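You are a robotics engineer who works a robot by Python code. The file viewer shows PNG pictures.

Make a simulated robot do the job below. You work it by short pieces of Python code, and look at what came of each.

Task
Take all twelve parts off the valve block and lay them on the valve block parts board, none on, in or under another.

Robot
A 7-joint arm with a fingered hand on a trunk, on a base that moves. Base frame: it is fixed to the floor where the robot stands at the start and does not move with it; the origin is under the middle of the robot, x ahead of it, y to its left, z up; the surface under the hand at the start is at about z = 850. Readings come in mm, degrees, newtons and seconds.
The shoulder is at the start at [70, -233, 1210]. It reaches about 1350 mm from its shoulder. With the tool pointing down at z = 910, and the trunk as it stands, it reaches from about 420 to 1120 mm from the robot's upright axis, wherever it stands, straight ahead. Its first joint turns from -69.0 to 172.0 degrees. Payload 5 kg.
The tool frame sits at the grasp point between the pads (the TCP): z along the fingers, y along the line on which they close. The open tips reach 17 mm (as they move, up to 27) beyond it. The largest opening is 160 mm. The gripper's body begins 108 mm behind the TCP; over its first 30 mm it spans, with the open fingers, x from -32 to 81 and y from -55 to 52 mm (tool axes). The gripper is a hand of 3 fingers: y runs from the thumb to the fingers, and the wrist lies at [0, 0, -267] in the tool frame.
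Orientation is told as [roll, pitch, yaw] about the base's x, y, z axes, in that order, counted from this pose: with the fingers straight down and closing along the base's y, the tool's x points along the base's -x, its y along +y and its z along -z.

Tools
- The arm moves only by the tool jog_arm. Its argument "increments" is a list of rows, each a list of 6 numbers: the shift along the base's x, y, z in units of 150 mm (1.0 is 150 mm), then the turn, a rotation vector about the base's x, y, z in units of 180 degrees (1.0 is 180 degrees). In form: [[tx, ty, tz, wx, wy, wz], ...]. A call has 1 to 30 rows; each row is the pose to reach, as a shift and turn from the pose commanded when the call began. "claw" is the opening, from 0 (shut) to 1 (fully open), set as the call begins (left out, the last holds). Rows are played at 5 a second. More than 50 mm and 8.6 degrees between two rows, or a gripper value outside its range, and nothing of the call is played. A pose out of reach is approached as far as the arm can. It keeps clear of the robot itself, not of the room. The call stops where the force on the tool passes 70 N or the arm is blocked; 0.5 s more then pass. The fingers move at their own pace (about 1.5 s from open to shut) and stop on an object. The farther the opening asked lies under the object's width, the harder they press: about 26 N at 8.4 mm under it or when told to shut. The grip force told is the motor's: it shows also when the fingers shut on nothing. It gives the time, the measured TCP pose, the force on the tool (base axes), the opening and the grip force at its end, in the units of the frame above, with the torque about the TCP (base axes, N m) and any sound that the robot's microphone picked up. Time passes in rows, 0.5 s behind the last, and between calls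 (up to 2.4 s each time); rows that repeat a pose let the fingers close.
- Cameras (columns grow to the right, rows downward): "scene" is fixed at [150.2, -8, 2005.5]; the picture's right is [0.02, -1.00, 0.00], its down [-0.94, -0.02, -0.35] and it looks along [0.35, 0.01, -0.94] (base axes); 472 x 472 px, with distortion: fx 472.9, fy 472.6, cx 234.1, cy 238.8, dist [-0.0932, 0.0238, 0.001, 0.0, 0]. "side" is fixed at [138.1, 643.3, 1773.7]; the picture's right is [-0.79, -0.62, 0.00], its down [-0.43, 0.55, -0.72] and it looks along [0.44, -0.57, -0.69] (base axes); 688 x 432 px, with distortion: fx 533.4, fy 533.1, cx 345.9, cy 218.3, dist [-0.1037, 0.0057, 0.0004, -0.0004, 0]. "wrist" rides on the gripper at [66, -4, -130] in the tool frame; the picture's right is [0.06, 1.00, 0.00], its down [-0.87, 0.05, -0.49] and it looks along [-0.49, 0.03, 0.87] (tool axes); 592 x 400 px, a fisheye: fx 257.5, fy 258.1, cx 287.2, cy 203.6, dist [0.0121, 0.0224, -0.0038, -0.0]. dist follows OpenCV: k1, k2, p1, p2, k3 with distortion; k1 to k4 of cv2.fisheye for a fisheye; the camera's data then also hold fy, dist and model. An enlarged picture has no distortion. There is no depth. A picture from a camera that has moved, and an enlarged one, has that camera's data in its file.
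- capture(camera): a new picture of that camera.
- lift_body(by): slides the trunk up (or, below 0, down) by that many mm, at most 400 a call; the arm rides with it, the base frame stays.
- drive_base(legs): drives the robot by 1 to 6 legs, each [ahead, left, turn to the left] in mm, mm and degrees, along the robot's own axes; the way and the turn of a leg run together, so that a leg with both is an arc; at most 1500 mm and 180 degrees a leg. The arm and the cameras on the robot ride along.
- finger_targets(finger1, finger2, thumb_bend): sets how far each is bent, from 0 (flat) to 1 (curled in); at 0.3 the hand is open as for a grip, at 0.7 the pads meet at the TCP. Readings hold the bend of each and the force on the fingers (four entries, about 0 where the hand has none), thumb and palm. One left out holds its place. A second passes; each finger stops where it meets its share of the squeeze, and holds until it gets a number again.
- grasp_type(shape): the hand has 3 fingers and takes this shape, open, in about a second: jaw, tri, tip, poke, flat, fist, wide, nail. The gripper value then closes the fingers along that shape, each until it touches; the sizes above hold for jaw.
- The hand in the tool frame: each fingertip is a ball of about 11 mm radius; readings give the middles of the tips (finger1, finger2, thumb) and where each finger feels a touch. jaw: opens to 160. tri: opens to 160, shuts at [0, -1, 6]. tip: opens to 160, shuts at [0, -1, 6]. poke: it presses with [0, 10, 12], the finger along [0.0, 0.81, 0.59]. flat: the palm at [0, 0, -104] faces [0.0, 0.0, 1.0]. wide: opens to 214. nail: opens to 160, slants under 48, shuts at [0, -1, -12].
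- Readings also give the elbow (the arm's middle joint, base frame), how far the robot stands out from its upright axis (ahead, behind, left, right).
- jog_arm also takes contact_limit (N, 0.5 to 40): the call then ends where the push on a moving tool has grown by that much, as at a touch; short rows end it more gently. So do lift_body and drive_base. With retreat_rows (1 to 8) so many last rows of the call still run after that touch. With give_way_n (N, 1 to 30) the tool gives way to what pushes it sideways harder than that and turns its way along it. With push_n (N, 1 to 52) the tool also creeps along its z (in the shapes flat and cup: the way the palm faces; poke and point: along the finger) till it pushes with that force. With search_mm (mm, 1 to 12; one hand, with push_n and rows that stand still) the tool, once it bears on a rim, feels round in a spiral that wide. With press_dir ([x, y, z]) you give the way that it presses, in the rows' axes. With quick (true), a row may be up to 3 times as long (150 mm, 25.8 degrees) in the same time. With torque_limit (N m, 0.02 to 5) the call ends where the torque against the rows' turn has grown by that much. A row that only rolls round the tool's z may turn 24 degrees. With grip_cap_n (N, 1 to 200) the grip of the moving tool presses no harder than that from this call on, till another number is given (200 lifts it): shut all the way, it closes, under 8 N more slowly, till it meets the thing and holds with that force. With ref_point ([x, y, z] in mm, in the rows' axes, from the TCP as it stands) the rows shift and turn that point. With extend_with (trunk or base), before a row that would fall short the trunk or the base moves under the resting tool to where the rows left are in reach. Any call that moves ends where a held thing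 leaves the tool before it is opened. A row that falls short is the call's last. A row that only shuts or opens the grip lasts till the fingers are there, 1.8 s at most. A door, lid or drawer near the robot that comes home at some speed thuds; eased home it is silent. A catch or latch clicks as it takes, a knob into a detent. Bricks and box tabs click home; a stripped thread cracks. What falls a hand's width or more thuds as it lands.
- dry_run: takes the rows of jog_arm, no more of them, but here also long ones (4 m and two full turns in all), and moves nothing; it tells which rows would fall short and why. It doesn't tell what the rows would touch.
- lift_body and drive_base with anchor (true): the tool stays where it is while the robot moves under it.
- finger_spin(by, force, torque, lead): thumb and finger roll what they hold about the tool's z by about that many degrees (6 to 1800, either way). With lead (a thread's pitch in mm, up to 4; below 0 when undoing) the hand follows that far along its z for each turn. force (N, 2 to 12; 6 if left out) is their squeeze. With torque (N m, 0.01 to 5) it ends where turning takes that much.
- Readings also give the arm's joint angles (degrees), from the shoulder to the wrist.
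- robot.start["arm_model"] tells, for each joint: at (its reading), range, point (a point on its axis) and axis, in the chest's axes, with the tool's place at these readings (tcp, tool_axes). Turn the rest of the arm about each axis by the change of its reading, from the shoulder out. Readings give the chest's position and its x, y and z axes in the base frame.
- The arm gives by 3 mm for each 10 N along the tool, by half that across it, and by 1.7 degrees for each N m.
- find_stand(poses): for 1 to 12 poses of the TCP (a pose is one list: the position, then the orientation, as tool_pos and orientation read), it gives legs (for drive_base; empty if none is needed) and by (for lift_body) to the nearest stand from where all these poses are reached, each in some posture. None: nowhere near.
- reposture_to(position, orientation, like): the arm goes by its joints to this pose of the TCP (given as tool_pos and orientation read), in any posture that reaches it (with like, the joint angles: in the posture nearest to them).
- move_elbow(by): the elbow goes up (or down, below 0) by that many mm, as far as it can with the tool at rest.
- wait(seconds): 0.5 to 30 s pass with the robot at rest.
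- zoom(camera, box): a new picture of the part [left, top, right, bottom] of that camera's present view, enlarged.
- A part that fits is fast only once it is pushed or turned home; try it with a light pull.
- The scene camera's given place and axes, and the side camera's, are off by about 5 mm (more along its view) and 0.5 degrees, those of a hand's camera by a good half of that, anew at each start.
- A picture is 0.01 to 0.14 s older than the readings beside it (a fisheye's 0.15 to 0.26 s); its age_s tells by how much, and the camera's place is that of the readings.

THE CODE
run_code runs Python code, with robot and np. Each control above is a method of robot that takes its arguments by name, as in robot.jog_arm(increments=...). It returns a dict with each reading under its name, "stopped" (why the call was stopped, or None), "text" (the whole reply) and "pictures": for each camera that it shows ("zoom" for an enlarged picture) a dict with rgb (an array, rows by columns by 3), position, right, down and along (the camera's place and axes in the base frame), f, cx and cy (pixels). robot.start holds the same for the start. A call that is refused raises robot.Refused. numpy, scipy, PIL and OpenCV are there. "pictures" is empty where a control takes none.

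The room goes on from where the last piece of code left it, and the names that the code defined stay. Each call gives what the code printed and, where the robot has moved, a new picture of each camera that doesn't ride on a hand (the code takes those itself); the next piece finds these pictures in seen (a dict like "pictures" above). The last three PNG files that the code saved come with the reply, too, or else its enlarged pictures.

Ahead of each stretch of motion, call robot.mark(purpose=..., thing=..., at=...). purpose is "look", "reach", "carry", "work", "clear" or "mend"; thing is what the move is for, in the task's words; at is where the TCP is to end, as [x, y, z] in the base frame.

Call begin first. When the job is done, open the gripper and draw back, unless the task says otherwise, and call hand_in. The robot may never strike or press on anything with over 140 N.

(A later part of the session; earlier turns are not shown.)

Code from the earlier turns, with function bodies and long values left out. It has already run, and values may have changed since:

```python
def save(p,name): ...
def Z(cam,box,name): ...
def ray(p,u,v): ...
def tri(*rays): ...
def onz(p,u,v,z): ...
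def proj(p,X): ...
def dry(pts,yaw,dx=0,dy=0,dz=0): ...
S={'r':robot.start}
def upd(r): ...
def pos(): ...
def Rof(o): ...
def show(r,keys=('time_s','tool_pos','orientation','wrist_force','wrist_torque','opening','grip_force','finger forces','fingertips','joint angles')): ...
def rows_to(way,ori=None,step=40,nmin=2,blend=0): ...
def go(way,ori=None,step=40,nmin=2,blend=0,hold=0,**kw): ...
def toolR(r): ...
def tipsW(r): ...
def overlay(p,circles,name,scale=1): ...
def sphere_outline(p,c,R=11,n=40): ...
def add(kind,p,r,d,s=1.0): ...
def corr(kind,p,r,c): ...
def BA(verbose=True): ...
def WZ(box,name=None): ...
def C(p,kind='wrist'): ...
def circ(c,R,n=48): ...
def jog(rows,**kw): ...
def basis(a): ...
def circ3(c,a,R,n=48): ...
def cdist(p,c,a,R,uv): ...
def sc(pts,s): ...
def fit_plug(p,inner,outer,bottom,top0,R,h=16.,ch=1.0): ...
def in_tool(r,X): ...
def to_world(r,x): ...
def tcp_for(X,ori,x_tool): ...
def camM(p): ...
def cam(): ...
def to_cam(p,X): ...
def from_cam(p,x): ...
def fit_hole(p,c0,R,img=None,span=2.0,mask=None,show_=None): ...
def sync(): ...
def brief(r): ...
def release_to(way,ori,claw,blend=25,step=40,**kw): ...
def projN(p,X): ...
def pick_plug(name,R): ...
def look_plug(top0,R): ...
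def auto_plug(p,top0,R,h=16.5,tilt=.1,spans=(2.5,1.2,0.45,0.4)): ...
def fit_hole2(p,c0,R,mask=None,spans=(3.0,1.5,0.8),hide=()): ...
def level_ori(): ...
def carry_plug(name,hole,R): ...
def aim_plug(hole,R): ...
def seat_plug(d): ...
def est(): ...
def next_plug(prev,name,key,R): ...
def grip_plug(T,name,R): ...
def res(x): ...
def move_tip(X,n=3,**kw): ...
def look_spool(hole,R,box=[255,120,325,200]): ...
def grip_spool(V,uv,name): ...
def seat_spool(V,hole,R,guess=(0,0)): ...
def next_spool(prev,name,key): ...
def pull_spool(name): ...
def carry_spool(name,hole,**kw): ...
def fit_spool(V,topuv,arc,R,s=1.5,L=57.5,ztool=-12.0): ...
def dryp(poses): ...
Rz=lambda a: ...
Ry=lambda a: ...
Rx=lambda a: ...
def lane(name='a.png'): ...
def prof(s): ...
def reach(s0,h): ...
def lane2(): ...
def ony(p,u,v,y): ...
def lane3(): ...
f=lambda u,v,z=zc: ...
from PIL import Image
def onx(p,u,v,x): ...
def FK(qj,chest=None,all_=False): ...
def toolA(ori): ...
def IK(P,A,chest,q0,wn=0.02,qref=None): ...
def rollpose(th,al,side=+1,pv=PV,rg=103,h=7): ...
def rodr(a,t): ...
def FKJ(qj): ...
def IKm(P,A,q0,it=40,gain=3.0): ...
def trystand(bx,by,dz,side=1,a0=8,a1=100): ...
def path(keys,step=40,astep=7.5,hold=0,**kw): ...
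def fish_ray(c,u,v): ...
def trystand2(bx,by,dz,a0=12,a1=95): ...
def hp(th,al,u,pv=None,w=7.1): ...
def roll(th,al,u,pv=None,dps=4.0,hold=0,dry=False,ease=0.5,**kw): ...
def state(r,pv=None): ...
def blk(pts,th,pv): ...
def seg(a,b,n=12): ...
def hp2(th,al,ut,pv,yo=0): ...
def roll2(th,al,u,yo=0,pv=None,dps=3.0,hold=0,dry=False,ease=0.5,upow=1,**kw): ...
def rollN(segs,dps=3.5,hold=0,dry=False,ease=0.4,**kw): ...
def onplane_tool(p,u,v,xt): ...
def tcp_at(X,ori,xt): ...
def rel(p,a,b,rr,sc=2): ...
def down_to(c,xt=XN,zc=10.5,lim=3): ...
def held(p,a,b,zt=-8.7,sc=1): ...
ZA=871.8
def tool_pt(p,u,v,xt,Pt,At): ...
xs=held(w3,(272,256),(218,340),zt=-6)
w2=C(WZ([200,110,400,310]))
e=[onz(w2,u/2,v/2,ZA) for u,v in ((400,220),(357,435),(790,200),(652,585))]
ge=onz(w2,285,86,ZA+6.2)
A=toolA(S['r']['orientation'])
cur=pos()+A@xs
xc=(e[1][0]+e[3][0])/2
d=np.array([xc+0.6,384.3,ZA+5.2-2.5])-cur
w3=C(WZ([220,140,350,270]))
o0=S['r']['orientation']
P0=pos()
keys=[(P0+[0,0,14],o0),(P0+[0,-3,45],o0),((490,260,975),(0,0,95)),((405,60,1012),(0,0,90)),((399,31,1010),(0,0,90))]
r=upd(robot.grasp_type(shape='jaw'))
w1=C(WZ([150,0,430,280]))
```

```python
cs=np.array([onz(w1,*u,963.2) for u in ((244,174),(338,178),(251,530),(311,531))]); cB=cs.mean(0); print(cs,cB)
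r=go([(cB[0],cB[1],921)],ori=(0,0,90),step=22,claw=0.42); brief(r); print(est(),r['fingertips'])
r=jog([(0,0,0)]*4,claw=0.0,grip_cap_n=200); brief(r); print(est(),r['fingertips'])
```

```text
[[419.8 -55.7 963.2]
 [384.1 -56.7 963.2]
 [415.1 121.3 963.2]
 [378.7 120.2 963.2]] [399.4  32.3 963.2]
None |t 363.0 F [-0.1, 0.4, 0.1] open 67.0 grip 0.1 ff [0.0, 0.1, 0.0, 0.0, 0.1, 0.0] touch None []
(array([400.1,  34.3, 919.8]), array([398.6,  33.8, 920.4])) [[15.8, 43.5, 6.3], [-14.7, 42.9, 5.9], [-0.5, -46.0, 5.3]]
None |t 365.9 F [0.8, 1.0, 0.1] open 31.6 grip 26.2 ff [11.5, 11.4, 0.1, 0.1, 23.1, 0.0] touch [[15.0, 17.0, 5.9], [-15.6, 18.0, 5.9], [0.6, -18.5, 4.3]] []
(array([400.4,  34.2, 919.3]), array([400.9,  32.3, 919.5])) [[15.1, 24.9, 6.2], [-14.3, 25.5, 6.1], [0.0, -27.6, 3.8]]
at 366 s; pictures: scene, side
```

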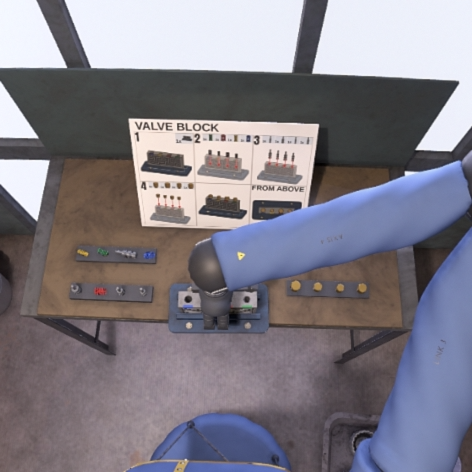

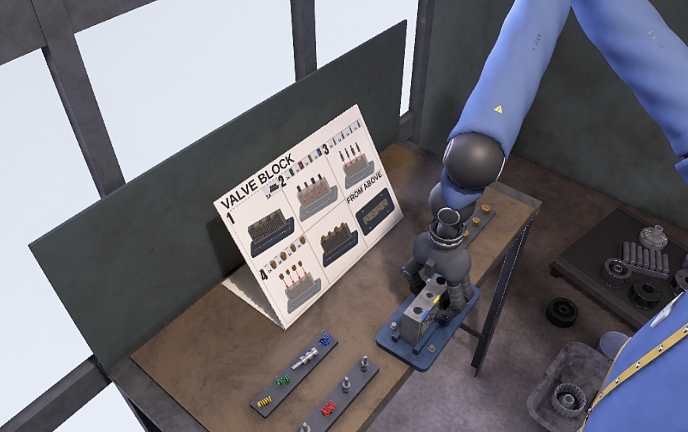

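```python
robot.mark(purpose='carry',thing='valve block (back to its place)',at=[491,31.5,922])
n=13; rows=[]
for i in range(1,n+1):
    t=i/n; e=0.4*t+0.6*(3*t*t-2*t**3); rows.append((101*e,-1*e,min(4,2*i),0,0,-1.5*e))
r=jog(rows); brief(r); print(est(),r['fingertips'])
w1=C(WZ([130,20,450,340]));save(w1,'/tmp/w1.png')
```

```text
None |t 368.9 F [-14.7, 0.7, -3.9] open 29.9 grip 26.1 ff [15.4, 16.5, 0.1, 0.1, 17.0, 0.1] touch [[15.5, 21.2, 7.7], [-14.7, 22.3, 7.3], [0.5, -13.3, 3.7]] []
(array([497.7,  32.4, 920.4]), array([496.2,  32.7, 921.8])) [[14.5, 30.1, 6.5], [-14.7, 29.9, 6.9], [-0.3, -22.1, 3.3]]
at 369 s; pictures: scene, side, w1.png
```

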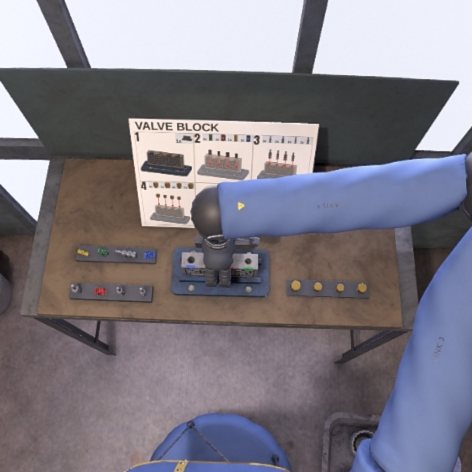

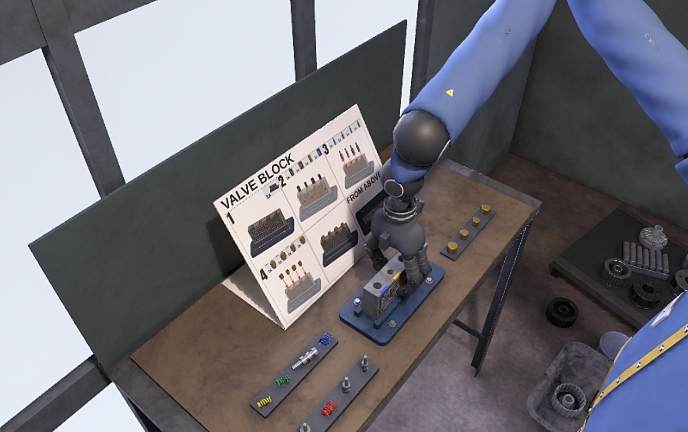

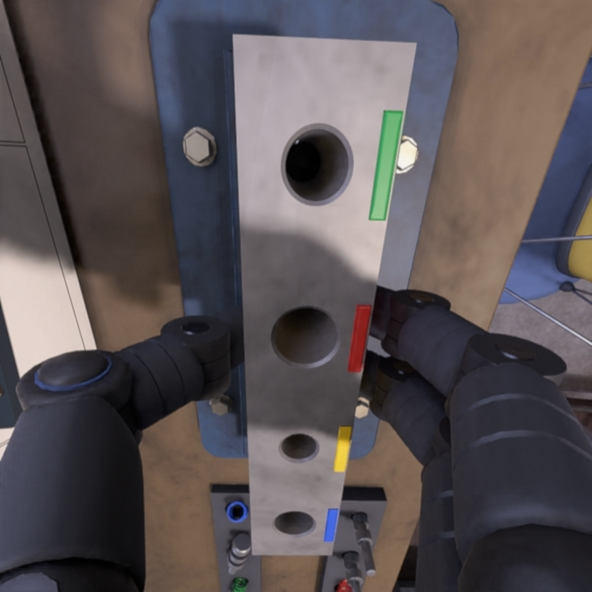

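```python
cs=np.array([onz(w1,*u,963.2) for u in ((233,34),(417,43),(252,555),(333,555))]); cB=cs.mean(0); ax=(cs[2]+cs[3]-cs[0]-cs[1])/2; print(cB,np.degrees(np.arctan2(-ax[0],ax[1])))
if np.linalg.norm(cB[:2]-[491.3,31.5])<8:
    robot.mark(purpose='clear',thing='valve block',at=[430,-60,1110])
    r=jog([(-5,0,-2),(-7,0,-2)],claw=0.5); brief(r); sync()
    o0=S['r']['orientation']; P0=pos()
    keys=[(np.array([cB[0],P0[1],965]),o0),(np.array([cB[0]-3,P0[1],1015]),o0),((430,-60,1110),o0)]
    r=path(keys,step=40); brief(r); print(r['tool_pos'])
    p3=C(Z('side',[235,290,405,432],'/tmp/p.png'),'side')
    qa=C(Z('scene',[60,225,180,315],'/tmp/q.png'),'scene')
    p4=C(Z('side',[420,190,510,270],'/tmp/p4.png'),'side')
```

```text
[492.1  32.6 963.2] 0.2341134461065857
None |t 370.3 F [-0.3, 0.1, -0.1] open 80.2 grip 0.1 ff [0.1, 0.0, 0.0, 0.1, 0.0, 0.0] touch None []
None |t 372.2 F [0.6, 0.0, -0.1] open 80.3 grip 0.1 ff [0.0, 0.1, 0.1, 0.0, 0.0, 0.0] touch None []
[432.5, -59.7, 1109.0]
at 372 s; pictures: scene, side, p.png, q.png, p4.png
```

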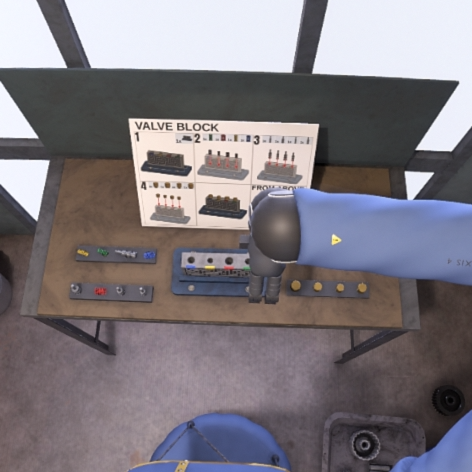

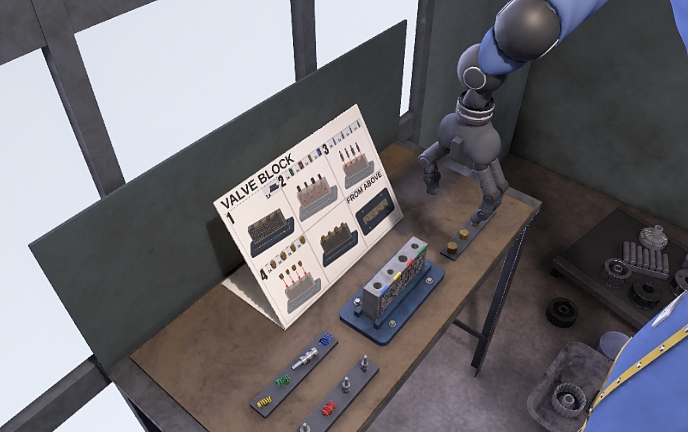

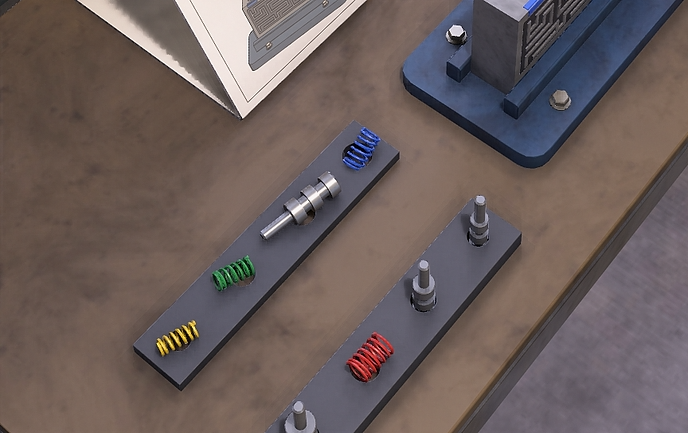

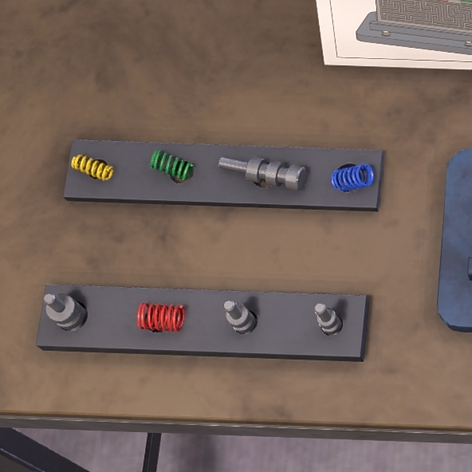

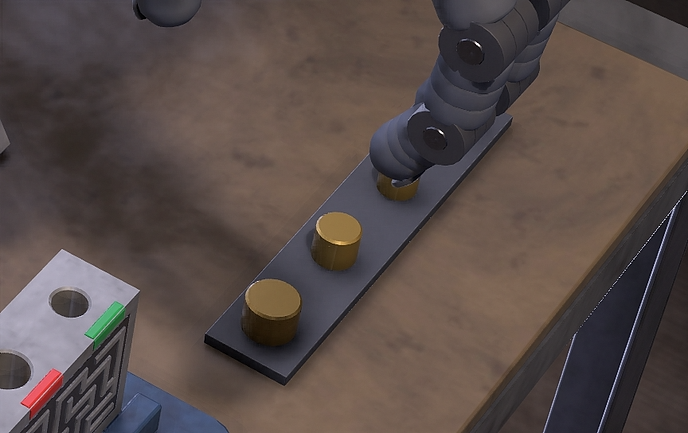

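```python
s0=robot.start['pictures']['scene']['rgb']; s1=robot.capture(camera='scene')['pictures']['scene']['rgb']
box=(slice(110,335),slice(20,420))
im=np.vstack([np.asarray(s0)[box],np.asarray(s1)[box]]).astype('uint8')
Image.fromarray(im).resize((1200,1350),Image.LANCZOS).save('/tmp/cmp.png')
qb=Z('scene',[275,255,385,320],'/tmp/qb.png')
w1=WZ([120,0,470,350],'/tmp/w1.png')
```

```text
at 372 s; pictures: cmp.png, qb.png, w1.png
```

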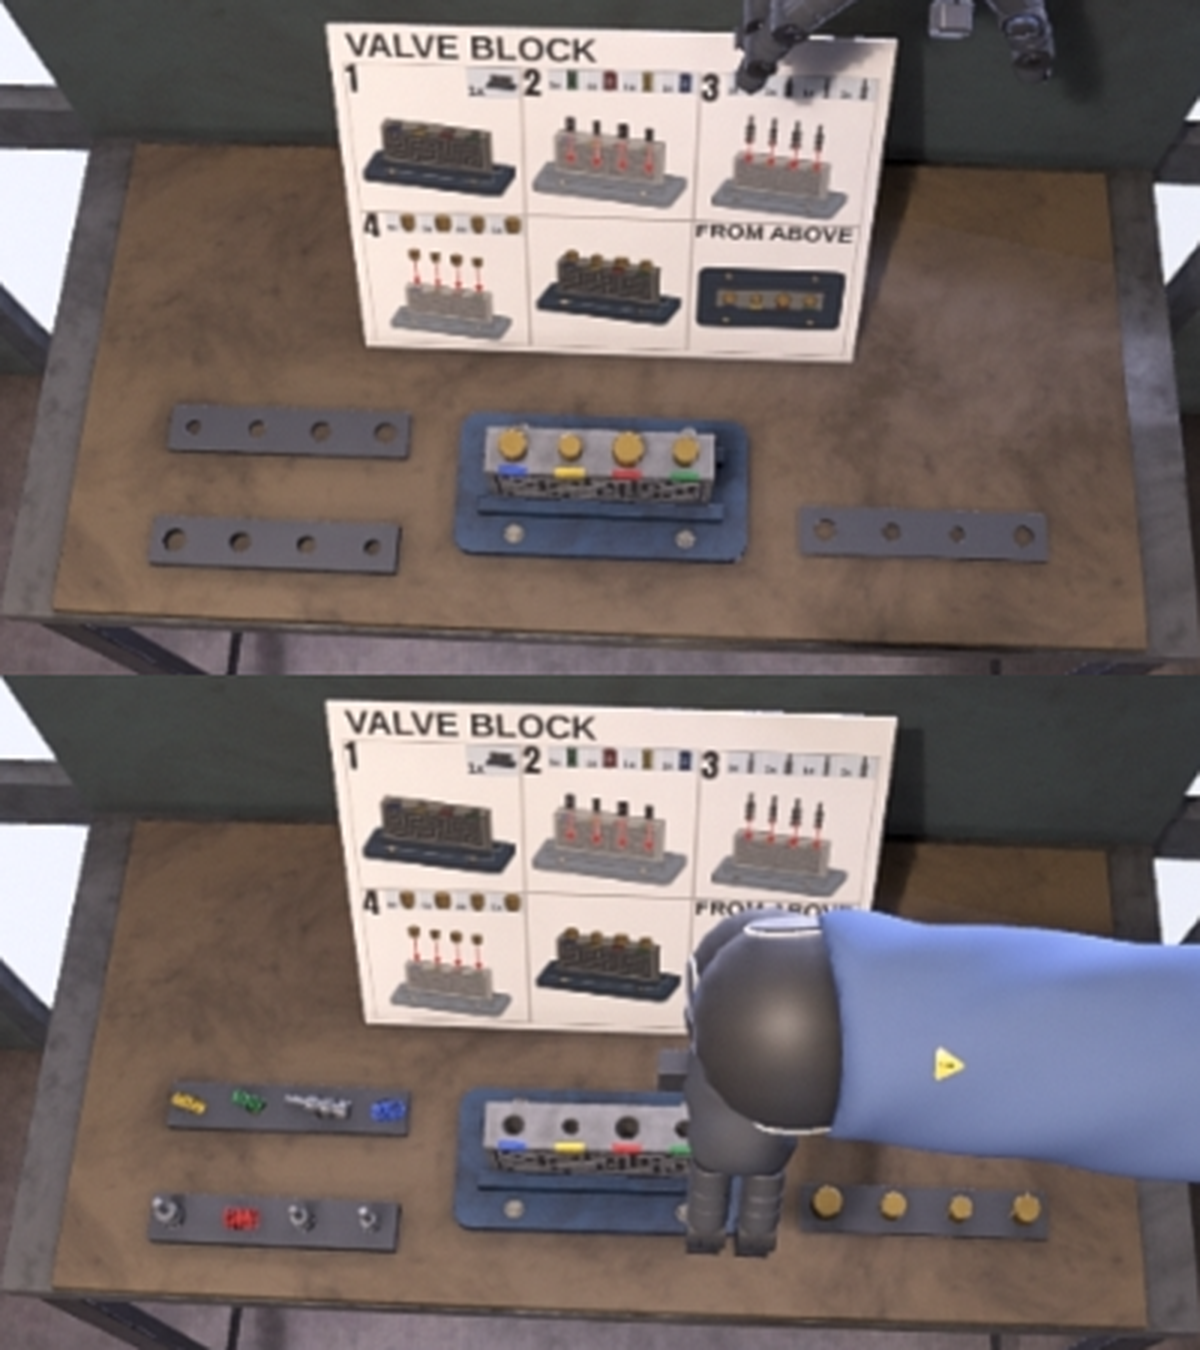

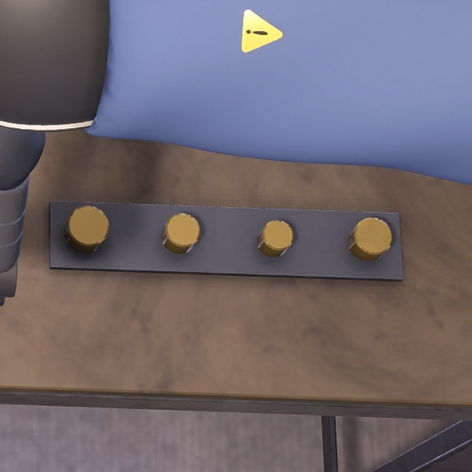

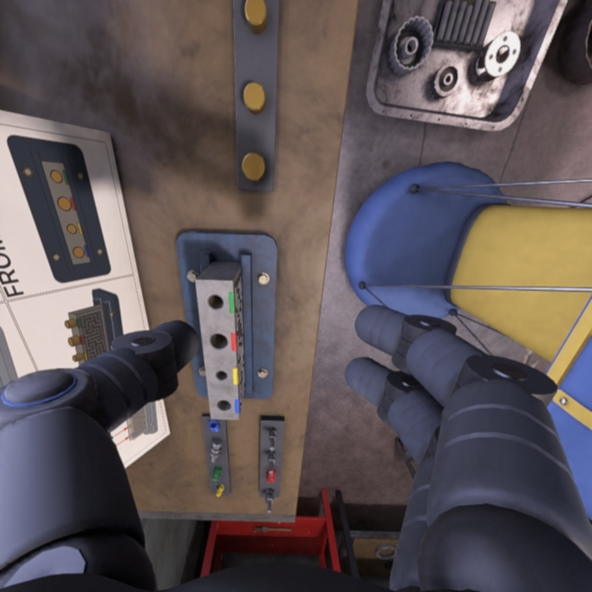

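Request:
hand_in()

```text
Handed in.
```

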